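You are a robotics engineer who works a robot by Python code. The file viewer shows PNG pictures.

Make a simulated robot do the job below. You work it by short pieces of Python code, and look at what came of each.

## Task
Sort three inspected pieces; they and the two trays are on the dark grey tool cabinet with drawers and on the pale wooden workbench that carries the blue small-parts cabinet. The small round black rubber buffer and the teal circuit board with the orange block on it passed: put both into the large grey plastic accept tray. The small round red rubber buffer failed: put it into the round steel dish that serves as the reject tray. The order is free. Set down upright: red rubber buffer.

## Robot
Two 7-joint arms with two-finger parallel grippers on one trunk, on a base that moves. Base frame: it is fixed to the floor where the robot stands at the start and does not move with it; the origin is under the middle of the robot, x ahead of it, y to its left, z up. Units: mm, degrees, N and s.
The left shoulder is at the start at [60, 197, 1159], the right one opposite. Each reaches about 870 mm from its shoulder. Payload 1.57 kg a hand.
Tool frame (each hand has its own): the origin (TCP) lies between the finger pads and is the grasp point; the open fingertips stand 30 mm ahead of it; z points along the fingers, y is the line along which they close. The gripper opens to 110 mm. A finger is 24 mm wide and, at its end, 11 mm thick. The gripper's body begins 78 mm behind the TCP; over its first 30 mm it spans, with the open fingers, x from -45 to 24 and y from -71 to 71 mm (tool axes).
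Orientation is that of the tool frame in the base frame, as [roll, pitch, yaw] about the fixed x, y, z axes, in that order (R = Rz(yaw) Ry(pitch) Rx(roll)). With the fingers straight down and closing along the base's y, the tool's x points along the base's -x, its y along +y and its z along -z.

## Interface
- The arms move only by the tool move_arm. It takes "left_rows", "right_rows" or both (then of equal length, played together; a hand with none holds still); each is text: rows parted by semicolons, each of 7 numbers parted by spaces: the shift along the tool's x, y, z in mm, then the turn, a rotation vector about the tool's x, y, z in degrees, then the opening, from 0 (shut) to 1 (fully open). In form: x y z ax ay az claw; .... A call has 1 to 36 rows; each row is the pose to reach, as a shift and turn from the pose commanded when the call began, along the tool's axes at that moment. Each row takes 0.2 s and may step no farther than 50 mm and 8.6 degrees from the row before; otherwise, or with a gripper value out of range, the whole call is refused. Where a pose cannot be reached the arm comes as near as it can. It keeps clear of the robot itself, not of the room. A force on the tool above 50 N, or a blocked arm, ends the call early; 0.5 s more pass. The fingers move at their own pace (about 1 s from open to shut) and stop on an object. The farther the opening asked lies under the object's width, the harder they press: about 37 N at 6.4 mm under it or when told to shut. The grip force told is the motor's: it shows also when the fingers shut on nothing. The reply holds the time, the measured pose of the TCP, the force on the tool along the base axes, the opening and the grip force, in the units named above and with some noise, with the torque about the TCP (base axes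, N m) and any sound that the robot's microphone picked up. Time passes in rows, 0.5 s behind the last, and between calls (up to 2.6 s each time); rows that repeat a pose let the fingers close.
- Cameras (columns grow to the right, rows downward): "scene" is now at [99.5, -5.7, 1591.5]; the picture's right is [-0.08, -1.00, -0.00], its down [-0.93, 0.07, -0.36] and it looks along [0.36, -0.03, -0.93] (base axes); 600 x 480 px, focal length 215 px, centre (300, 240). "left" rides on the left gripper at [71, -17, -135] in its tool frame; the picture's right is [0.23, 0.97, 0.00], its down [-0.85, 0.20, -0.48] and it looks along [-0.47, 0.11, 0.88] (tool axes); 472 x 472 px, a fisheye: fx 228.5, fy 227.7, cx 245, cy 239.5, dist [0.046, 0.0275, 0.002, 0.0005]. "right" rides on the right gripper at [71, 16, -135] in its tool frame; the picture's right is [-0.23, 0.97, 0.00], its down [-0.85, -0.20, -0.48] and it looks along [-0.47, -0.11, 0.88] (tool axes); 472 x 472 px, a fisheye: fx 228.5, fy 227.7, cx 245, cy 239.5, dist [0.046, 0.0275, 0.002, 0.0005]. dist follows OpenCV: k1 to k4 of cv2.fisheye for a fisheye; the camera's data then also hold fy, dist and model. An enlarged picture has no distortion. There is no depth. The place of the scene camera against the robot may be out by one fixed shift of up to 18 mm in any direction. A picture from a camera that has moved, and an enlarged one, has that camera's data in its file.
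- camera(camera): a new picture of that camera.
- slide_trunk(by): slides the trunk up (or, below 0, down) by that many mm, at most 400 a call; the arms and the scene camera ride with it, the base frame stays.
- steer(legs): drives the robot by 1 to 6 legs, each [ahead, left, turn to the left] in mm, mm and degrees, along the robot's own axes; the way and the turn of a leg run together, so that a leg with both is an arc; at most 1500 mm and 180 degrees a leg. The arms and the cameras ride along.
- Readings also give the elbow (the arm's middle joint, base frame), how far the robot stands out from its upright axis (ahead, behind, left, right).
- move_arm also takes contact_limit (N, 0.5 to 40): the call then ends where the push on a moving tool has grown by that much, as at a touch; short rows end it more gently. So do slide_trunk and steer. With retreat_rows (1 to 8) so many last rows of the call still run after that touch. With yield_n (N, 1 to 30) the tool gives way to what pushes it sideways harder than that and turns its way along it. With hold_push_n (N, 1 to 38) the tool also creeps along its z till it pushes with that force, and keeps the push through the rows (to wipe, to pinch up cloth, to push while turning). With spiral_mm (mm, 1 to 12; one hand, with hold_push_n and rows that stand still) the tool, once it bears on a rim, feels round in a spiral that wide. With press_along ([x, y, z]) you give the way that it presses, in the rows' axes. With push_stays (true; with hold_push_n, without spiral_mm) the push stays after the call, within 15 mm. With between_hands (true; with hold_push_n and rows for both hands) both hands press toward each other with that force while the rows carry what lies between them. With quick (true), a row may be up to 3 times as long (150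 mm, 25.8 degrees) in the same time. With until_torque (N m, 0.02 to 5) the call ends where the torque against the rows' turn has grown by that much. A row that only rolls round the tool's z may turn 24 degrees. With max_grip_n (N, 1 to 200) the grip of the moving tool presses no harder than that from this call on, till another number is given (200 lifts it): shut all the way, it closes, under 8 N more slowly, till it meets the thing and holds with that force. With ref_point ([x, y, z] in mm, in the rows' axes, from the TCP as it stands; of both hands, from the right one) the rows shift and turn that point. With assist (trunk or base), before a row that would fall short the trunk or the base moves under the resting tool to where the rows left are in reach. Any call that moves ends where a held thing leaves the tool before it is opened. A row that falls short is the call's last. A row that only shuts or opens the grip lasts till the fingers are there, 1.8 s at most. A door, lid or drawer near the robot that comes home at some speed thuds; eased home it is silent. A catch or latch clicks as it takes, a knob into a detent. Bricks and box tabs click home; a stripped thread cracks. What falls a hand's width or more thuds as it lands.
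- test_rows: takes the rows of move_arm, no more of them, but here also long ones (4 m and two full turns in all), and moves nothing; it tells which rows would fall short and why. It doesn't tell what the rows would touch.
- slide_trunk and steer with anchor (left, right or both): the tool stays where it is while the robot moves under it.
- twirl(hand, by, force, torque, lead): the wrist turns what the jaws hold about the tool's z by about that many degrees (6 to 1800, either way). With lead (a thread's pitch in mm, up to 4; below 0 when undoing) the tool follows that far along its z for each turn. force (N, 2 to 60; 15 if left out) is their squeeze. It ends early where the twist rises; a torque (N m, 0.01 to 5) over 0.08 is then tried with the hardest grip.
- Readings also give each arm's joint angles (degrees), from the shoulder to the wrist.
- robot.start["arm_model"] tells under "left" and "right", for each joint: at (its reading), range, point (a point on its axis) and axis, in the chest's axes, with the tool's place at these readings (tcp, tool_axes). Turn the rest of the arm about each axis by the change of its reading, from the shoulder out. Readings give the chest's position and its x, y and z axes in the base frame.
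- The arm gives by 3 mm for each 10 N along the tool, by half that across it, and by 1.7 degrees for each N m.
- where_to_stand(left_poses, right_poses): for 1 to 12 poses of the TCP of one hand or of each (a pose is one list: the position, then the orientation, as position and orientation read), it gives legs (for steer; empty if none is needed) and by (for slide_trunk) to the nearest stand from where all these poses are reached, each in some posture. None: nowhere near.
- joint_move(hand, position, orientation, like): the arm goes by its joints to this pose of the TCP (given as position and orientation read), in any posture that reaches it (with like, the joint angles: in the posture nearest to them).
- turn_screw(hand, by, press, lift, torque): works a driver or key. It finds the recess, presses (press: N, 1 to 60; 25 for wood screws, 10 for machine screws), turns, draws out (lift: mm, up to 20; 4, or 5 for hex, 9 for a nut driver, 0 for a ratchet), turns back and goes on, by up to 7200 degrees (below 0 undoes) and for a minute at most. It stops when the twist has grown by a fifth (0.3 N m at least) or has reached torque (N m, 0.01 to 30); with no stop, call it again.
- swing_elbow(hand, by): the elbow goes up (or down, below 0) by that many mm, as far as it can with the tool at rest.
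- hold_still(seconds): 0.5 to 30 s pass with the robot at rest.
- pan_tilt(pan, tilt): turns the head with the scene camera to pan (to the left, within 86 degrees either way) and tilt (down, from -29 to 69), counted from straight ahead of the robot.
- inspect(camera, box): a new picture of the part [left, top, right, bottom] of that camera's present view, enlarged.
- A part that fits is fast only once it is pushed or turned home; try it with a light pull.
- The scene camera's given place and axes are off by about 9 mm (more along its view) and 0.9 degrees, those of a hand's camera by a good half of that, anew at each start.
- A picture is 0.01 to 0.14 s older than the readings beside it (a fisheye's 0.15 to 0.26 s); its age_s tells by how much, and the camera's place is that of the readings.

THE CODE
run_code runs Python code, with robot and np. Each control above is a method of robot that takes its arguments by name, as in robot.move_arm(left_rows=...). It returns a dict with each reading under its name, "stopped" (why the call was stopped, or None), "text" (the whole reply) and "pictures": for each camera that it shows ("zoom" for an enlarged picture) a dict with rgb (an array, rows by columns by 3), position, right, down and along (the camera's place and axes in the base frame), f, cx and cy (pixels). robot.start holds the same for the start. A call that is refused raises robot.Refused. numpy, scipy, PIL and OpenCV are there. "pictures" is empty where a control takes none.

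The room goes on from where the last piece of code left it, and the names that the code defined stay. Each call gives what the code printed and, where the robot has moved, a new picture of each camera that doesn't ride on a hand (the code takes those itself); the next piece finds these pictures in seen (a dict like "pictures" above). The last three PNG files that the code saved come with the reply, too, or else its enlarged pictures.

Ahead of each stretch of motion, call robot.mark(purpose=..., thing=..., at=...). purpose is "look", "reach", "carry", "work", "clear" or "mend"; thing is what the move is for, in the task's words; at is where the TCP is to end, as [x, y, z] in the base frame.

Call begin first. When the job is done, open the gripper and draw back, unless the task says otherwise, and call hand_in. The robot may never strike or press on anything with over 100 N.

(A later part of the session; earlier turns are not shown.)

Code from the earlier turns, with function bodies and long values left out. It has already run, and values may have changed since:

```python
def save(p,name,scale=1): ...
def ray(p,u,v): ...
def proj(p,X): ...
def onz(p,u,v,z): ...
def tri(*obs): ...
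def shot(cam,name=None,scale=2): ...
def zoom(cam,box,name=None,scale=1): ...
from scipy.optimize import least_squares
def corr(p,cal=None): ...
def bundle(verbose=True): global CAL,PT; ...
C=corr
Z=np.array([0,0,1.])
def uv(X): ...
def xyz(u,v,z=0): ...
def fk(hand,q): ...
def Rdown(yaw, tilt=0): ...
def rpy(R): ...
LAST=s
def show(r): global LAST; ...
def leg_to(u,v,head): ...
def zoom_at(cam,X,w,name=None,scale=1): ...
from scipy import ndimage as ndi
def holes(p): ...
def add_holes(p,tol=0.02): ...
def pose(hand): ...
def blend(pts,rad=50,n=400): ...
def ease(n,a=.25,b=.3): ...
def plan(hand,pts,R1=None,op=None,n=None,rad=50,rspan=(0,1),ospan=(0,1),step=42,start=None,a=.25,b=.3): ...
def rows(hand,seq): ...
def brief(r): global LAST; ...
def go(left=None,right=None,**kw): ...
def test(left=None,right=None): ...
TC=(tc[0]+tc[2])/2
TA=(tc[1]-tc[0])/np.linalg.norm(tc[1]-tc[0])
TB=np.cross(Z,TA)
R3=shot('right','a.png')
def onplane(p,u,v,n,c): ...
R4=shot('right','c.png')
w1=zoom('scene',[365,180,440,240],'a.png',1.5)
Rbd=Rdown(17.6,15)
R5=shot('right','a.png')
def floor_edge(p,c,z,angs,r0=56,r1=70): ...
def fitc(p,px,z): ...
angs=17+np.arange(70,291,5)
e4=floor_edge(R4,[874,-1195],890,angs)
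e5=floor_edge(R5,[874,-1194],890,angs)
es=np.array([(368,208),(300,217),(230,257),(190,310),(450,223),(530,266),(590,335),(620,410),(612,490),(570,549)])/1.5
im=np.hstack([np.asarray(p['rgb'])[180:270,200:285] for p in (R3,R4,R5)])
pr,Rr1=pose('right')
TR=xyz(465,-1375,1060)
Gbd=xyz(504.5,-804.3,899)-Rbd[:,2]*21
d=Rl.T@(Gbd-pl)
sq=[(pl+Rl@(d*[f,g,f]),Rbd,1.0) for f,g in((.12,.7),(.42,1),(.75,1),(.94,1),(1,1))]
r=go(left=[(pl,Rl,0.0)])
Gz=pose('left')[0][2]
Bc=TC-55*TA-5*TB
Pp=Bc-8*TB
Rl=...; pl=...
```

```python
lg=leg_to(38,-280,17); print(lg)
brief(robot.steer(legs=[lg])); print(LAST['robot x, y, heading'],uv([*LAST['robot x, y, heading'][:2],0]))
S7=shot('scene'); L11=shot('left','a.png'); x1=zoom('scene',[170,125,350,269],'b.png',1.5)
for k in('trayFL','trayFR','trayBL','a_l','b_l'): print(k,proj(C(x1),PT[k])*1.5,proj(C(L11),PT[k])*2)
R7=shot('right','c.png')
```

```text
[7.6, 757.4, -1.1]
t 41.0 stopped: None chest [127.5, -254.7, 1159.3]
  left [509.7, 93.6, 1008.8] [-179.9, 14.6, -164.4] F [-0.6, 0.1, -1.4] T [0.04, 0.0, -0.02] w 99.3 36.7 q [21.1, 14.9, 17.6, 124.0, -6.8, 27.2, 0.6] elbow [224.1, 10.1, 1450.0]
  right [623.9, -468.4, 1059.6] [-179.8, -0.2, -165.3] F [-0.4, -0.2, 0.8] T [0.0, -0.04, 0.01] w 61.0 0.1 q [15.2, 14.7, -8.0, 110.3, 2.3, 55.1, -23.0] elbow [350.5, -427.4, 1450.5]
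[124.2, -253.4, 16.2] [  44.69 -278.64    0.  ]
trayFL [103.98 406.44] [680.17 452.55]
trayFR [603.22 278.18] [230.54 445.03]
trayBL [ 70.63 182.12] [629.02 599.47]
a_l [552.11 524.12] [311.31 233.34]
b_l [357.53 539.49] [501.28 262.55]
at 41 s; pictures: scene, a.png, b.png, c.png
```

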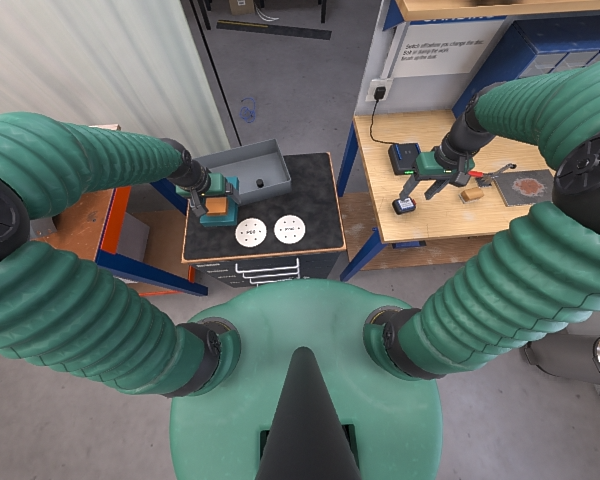

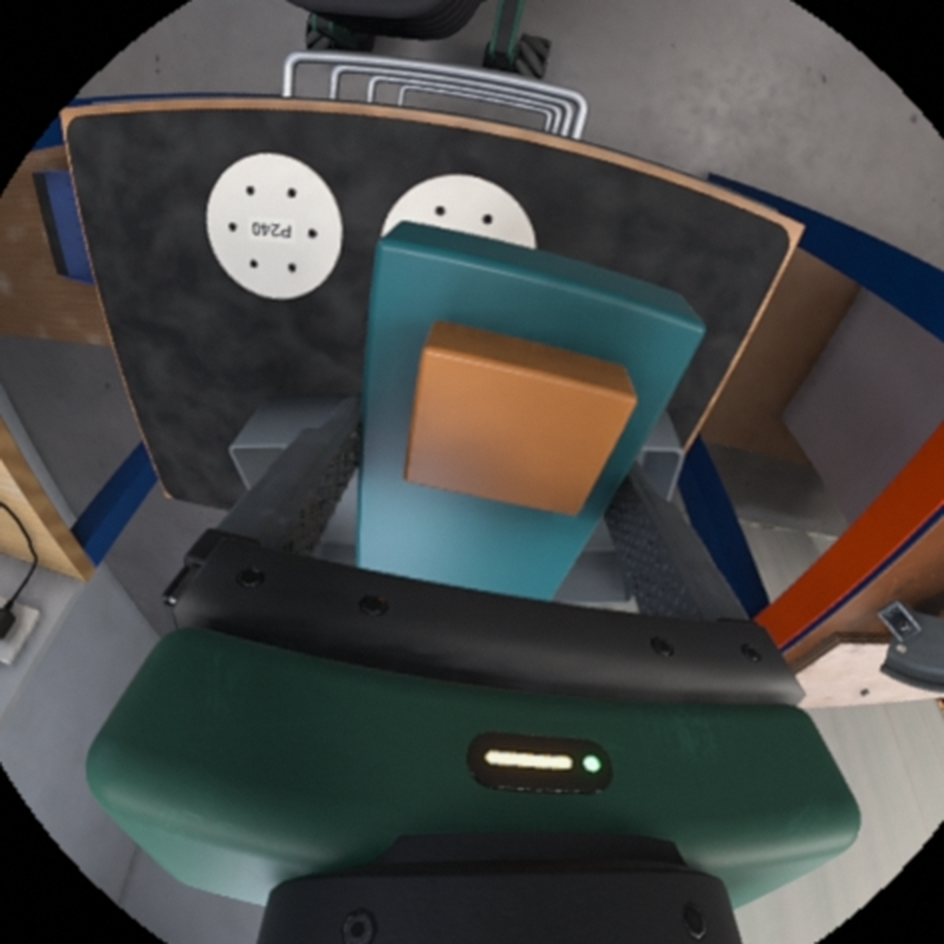

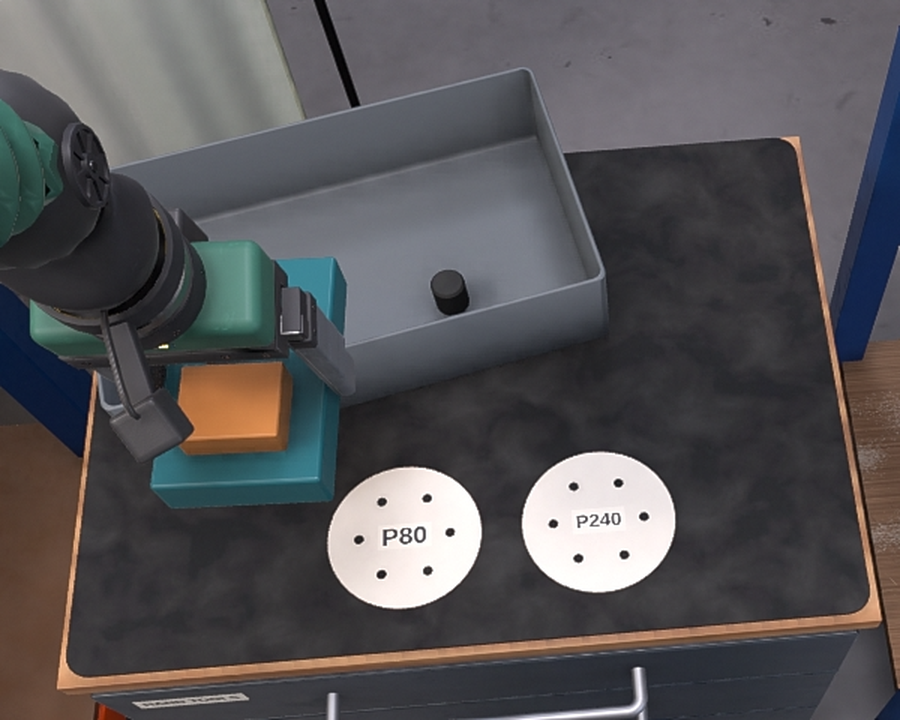

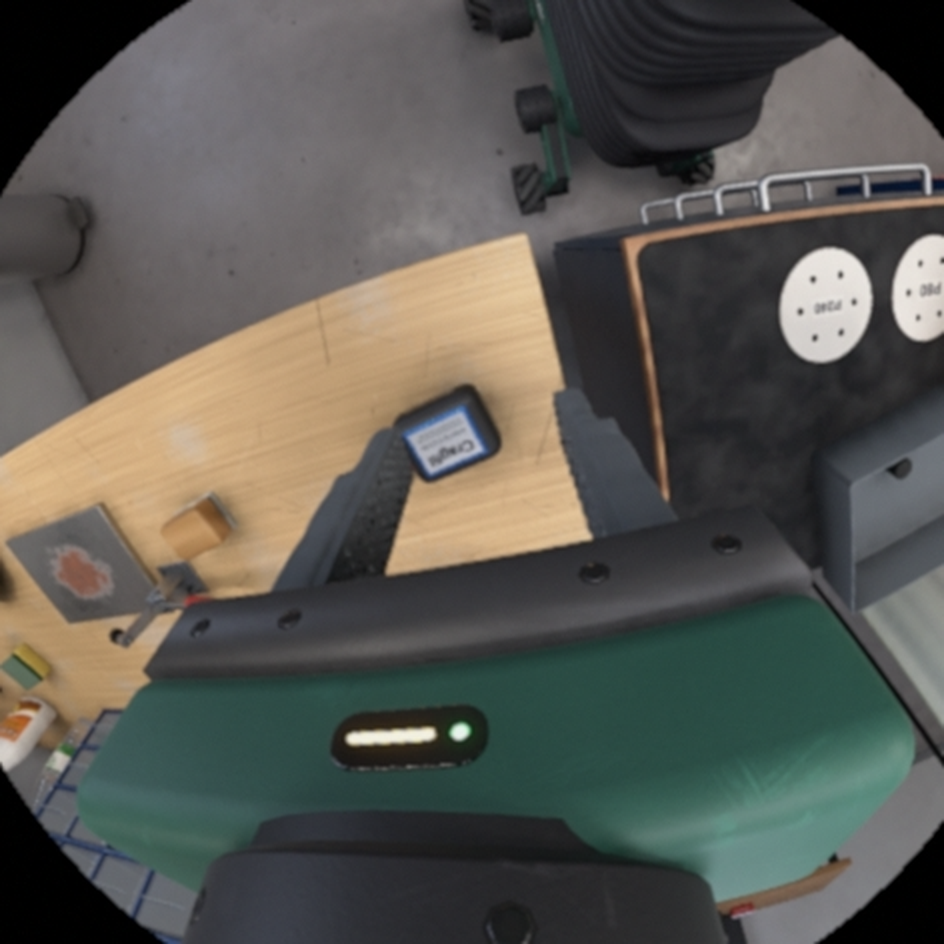

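```python
fl,fr,bl=PT['trayFL'],PT['trayFR'],PT['trayBL']
TC=(fr+bl)/2; TA=(fr-fl)*[1,1,0]; TA/=np.linalg.norm(TA); TB=np.cross(Z,TA); yaw=np.degrees(np.arctan2(TB[1],TB[0])); print(TC,yaw)
Rp=Rdown(yaw,14.9); Pp=TC-50*TA-11*TB; Pp[2]=791.5
pl,Rl=pose('left')
sl_=plan('left',[Pp+[0,0,150],Pp+[0,0,12]],Rp,rad=75,rspan=(0,.6),step=40,a=.22,b=.4)
for p,R,o in sl_: print('a %.0f near edge b %.0f bottom z %.0f'%((p-TC)@TA,(p-TC)@TB-72,p[2]-35.5))
bk=onz(C(x1),447/1.5,284/1.5,785); print('black',(bk-TC)@TA,(bk-TC)@TB)
test(left=sl_+[(Pp-[0,0,10],Rp,0)])
```

```text
[744.11 163.34 832.78] 30.106783023233437
a -57 near edge b -303 bottom z 971
a -56 near edge b -283 bottom z 965
a -55 near edge b -250 bottom z 956
a -54 near edge b -212 bottom z 944
a -53 near edge b -174 bottom z 933
a -52 near edge b -137 bottom z 921
a -51 near edge b -105 bottom z 898
a -50 near edge b -87 bottom z 863
a -50 near edge b -83 bottom z 829
a -50 near edge b -83 bottom z 802
a -50 near edge b -83 bottom z 783
a -50 near edge b -83 bottom z 772
a -50 near edge b -83 bottom z 768
black 78.64025029553696 -45.74089863995976
every row is in reach
at 41 s; pictures: scene
```

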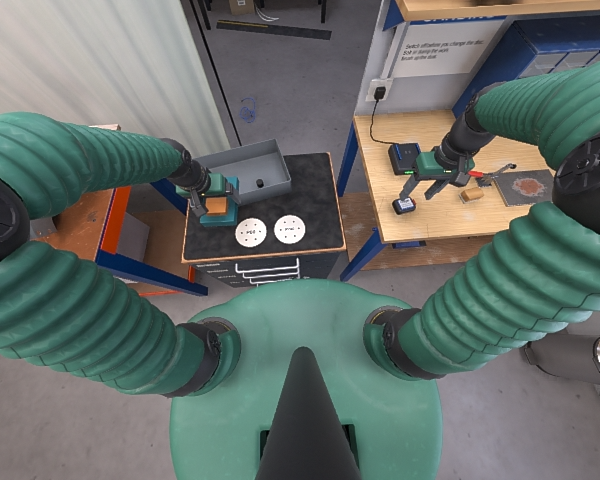

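```python
robot.mark(purpose='carry',thing='teal circuit board',at=[float(x) for x in Pp.round(1)])
r=go(left=sl_)
if r['stopped'] is None and r['left_wrist_force'][2]<1.5:
    pl,Rl=pose('left')
    go(left=[(pl-[0,0,d],Rl,0) for d in (3,6,8,10,12,14,16,18,20,22)],contact_limit=4)
L12=shot('left','a.png'); S8=shot('scene'); x2=zoom('scene',[170,125,310,237],'b.png',1.5)
```

```text
t 44.1 stopped: None chest [128.0, -253.9, 1158.0]
  left [710.1, 201.0, 803.7] [-179.9, 15.1, -150.0] F [0.9, 0.2, -2.2] T [0.05, -0.02, -0.01] w 99.3 37.0 q [9.2, 73.7, 5.4, 56.6, -11.4, 35.0, 14.2] elbow [405.4, 80.5, 1213.2]
  right [624.1, -468.7, 1059.5] [-179.8, -0.2, -165.3] F [-0.4, -0.3, -0.4] T [0.0, 0.01, 0.06] w 61.0 0.1 q [15.3, 14.5, -8.0, 110.5, 2.3, 55.1, -23.1] elbow [349.7, -430.4, 1452.8]
TEXT left joints allow a turn about the tool's z of: [210.0, -190.0]
t 45.7 stopped: stopped in row 6 (left hand): the force on the tool changed by as much as was asked; the commanded pose now lies on the row's line, as far along as the tool got chest [127.8, -254.2, 1158.0]
  left [711.0, 201.2, 793.0] [-179.8, 15.0, -149.9] F [-0.1, -1.3, 0.0] T [0.0, 0.09, 0.06] w 99.3 36.9 q [9.0, 75.5, 5.3, 54.9, -11.4, 35.1, 14.2] elbow [408.9, 77.3, 1204.4]
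  right [624.0, -468.9, 1059.5] [-179.8, -0.2, -165.3] F [0.2, 0.1, -0.2] T [-0.01, 0.0, -0.01] w 61.0 0.1 q [15.3, 14.6, -8.0, 110.5, 2.3, 55.1, -23.0] elbow [349.7, -430.4, 1452.8]
TEXT left joints allow a turn about the tool's z of: [210.0, -190.0]
TEXT stopped in row 6 (left hand): the force on the tool changed by as much as was asked; the commanded pose now lies on the row's line, as far along as the tool got
at 46 s; pictures: scene, a.png, b.png
```

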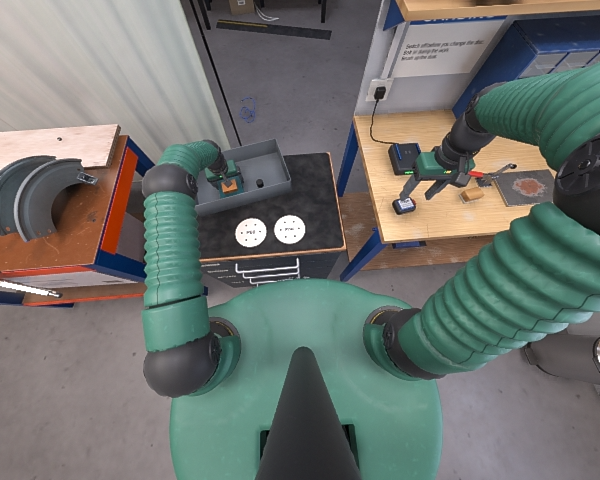

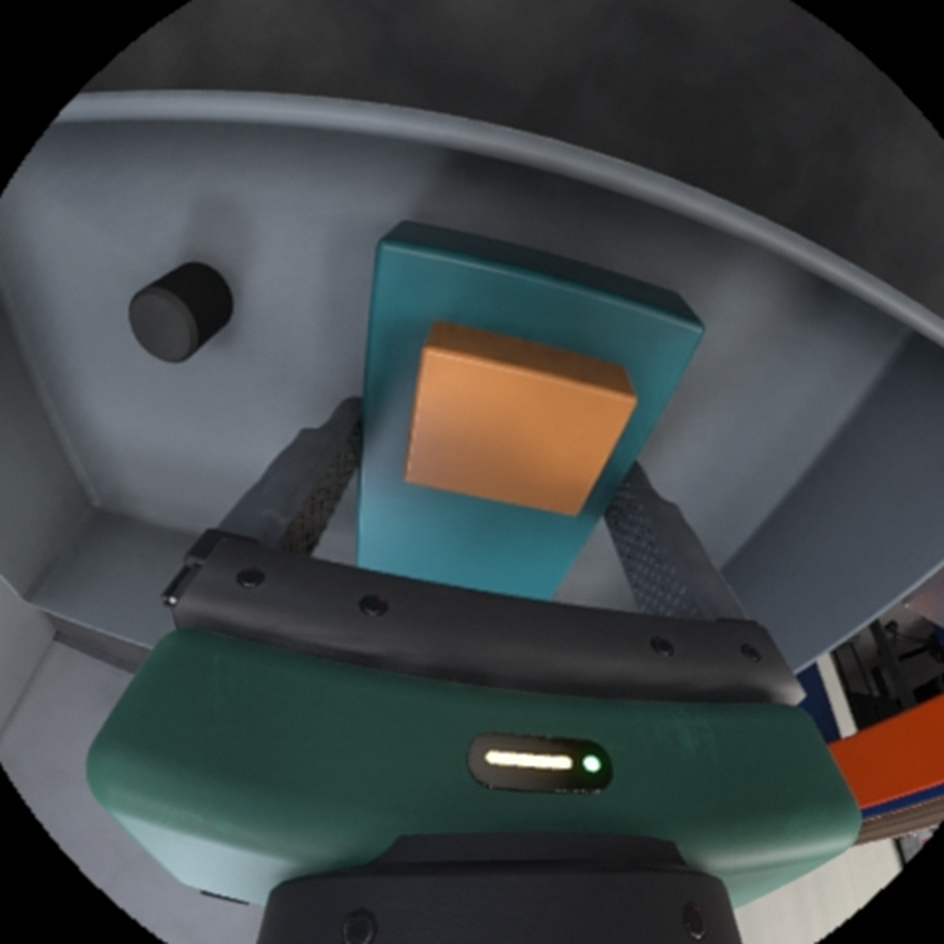

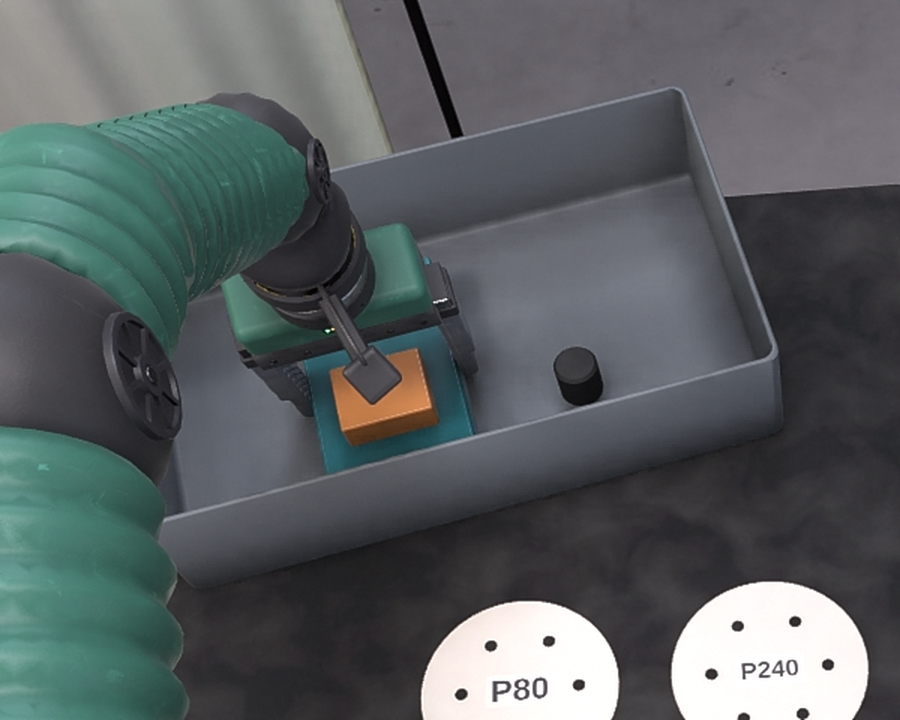

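```python
pl,Rl=pose('left'); E=pl-150*TB+[0,0,235]
robot.mark(purpose='clear',thing='teal circuit board',at=[float(x) for x in E.round(1)])
go(left=[(pl,Rl,1.0)]+plan('left',[pl-Rl[:,2]*150,E],Rl,rad=70,start=(pl,Rl,1.0),step=45,a=.35))
L13=shot('left','a.png'); S9=shot('scene'); x3=zoom('scene',[170,125,350,269],'b.png',1.5)
R8=shot('right'); x4=zoom('right',[0,250,90,340],'c.png',1.5)
```

```text
t 48.6 stopped: None chest [127.9, -254.2, 1158.5]
  left [579.6, 125.2, 1029.6] [-179.9, 15.0, -149.9] F [-0.2, 1.0, -0.2] T [0.02, -0.02, 0.0] w 110.0 0.0 q [8.7, 23.4, 6.1, 105.2, -8.5, 36.9, 16.7] elbow [268.6, 14.0, 1431.3]
  right [623.3, -469.6, 1059.8] [-179.8, -0.2, -165.3] F [0.2, 0.2, -1.4] T [-0.02, 0.01, -0.02] w 61.0 0.0 q [15.2, 14.7, -8.0, 110.3, 2.3, 55.1, -23.0] elbow [350.9, -430.8, 1449.3]
TEXT left joints allow a turn about the tool's z of: [230.0, -180.0]
at 49 s; pictures: scene, a.png, b.png, c.png
```

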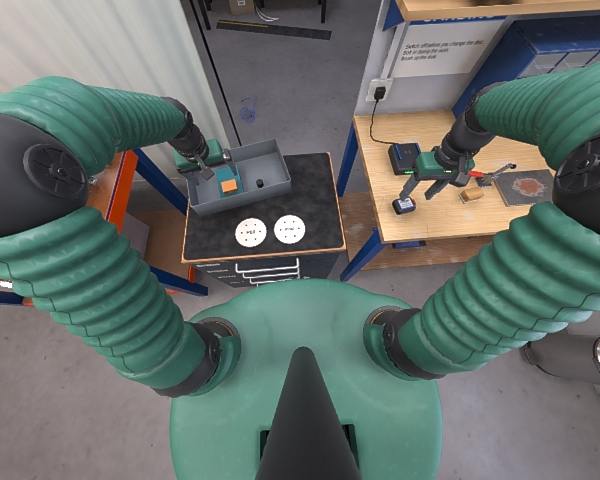

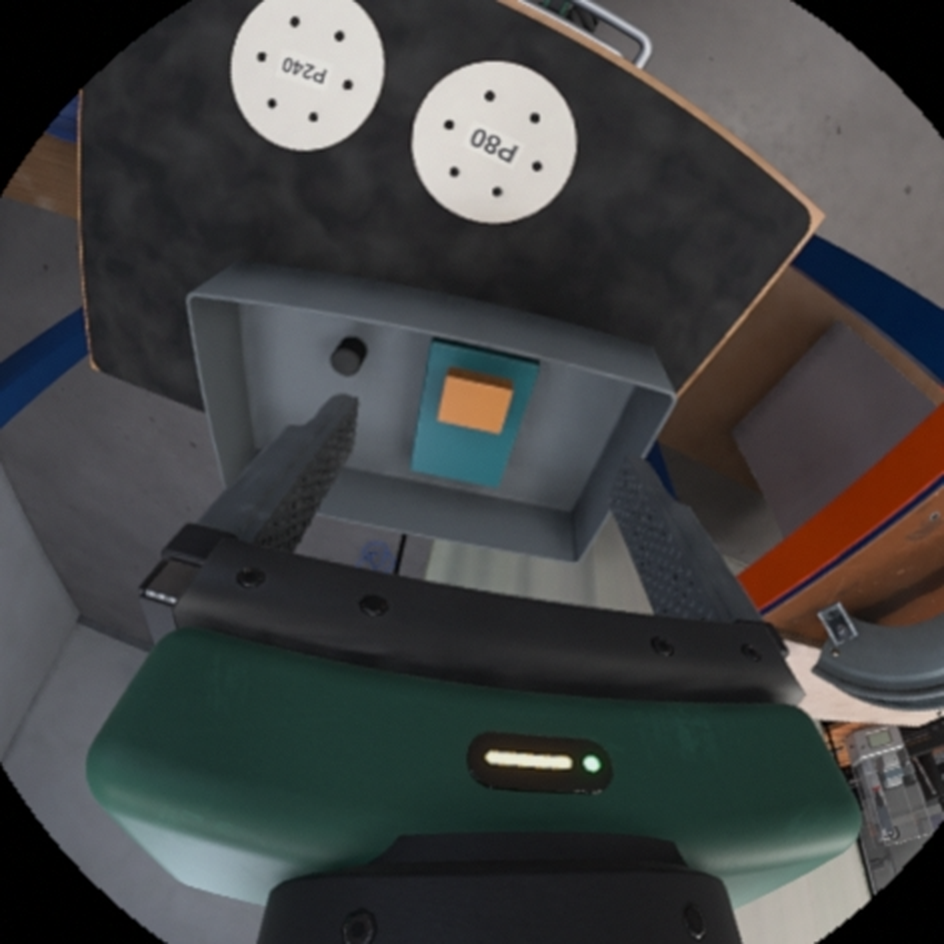

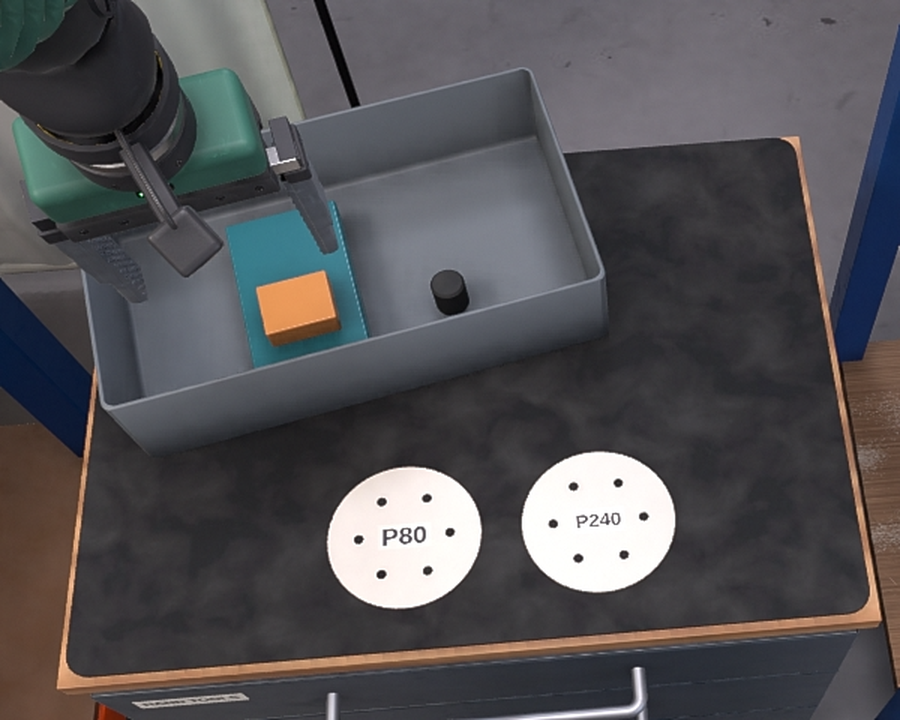

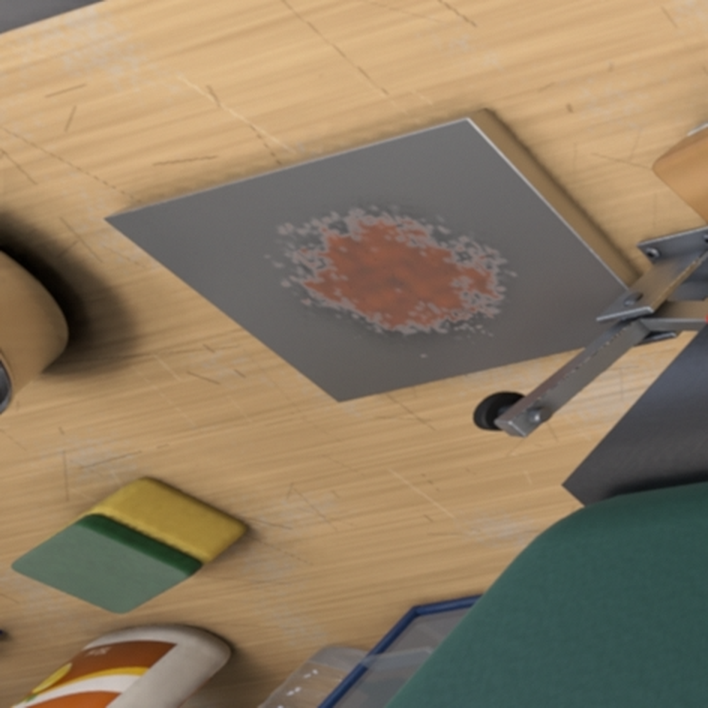

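Request:
hand_in()

```text
Handed in.
```

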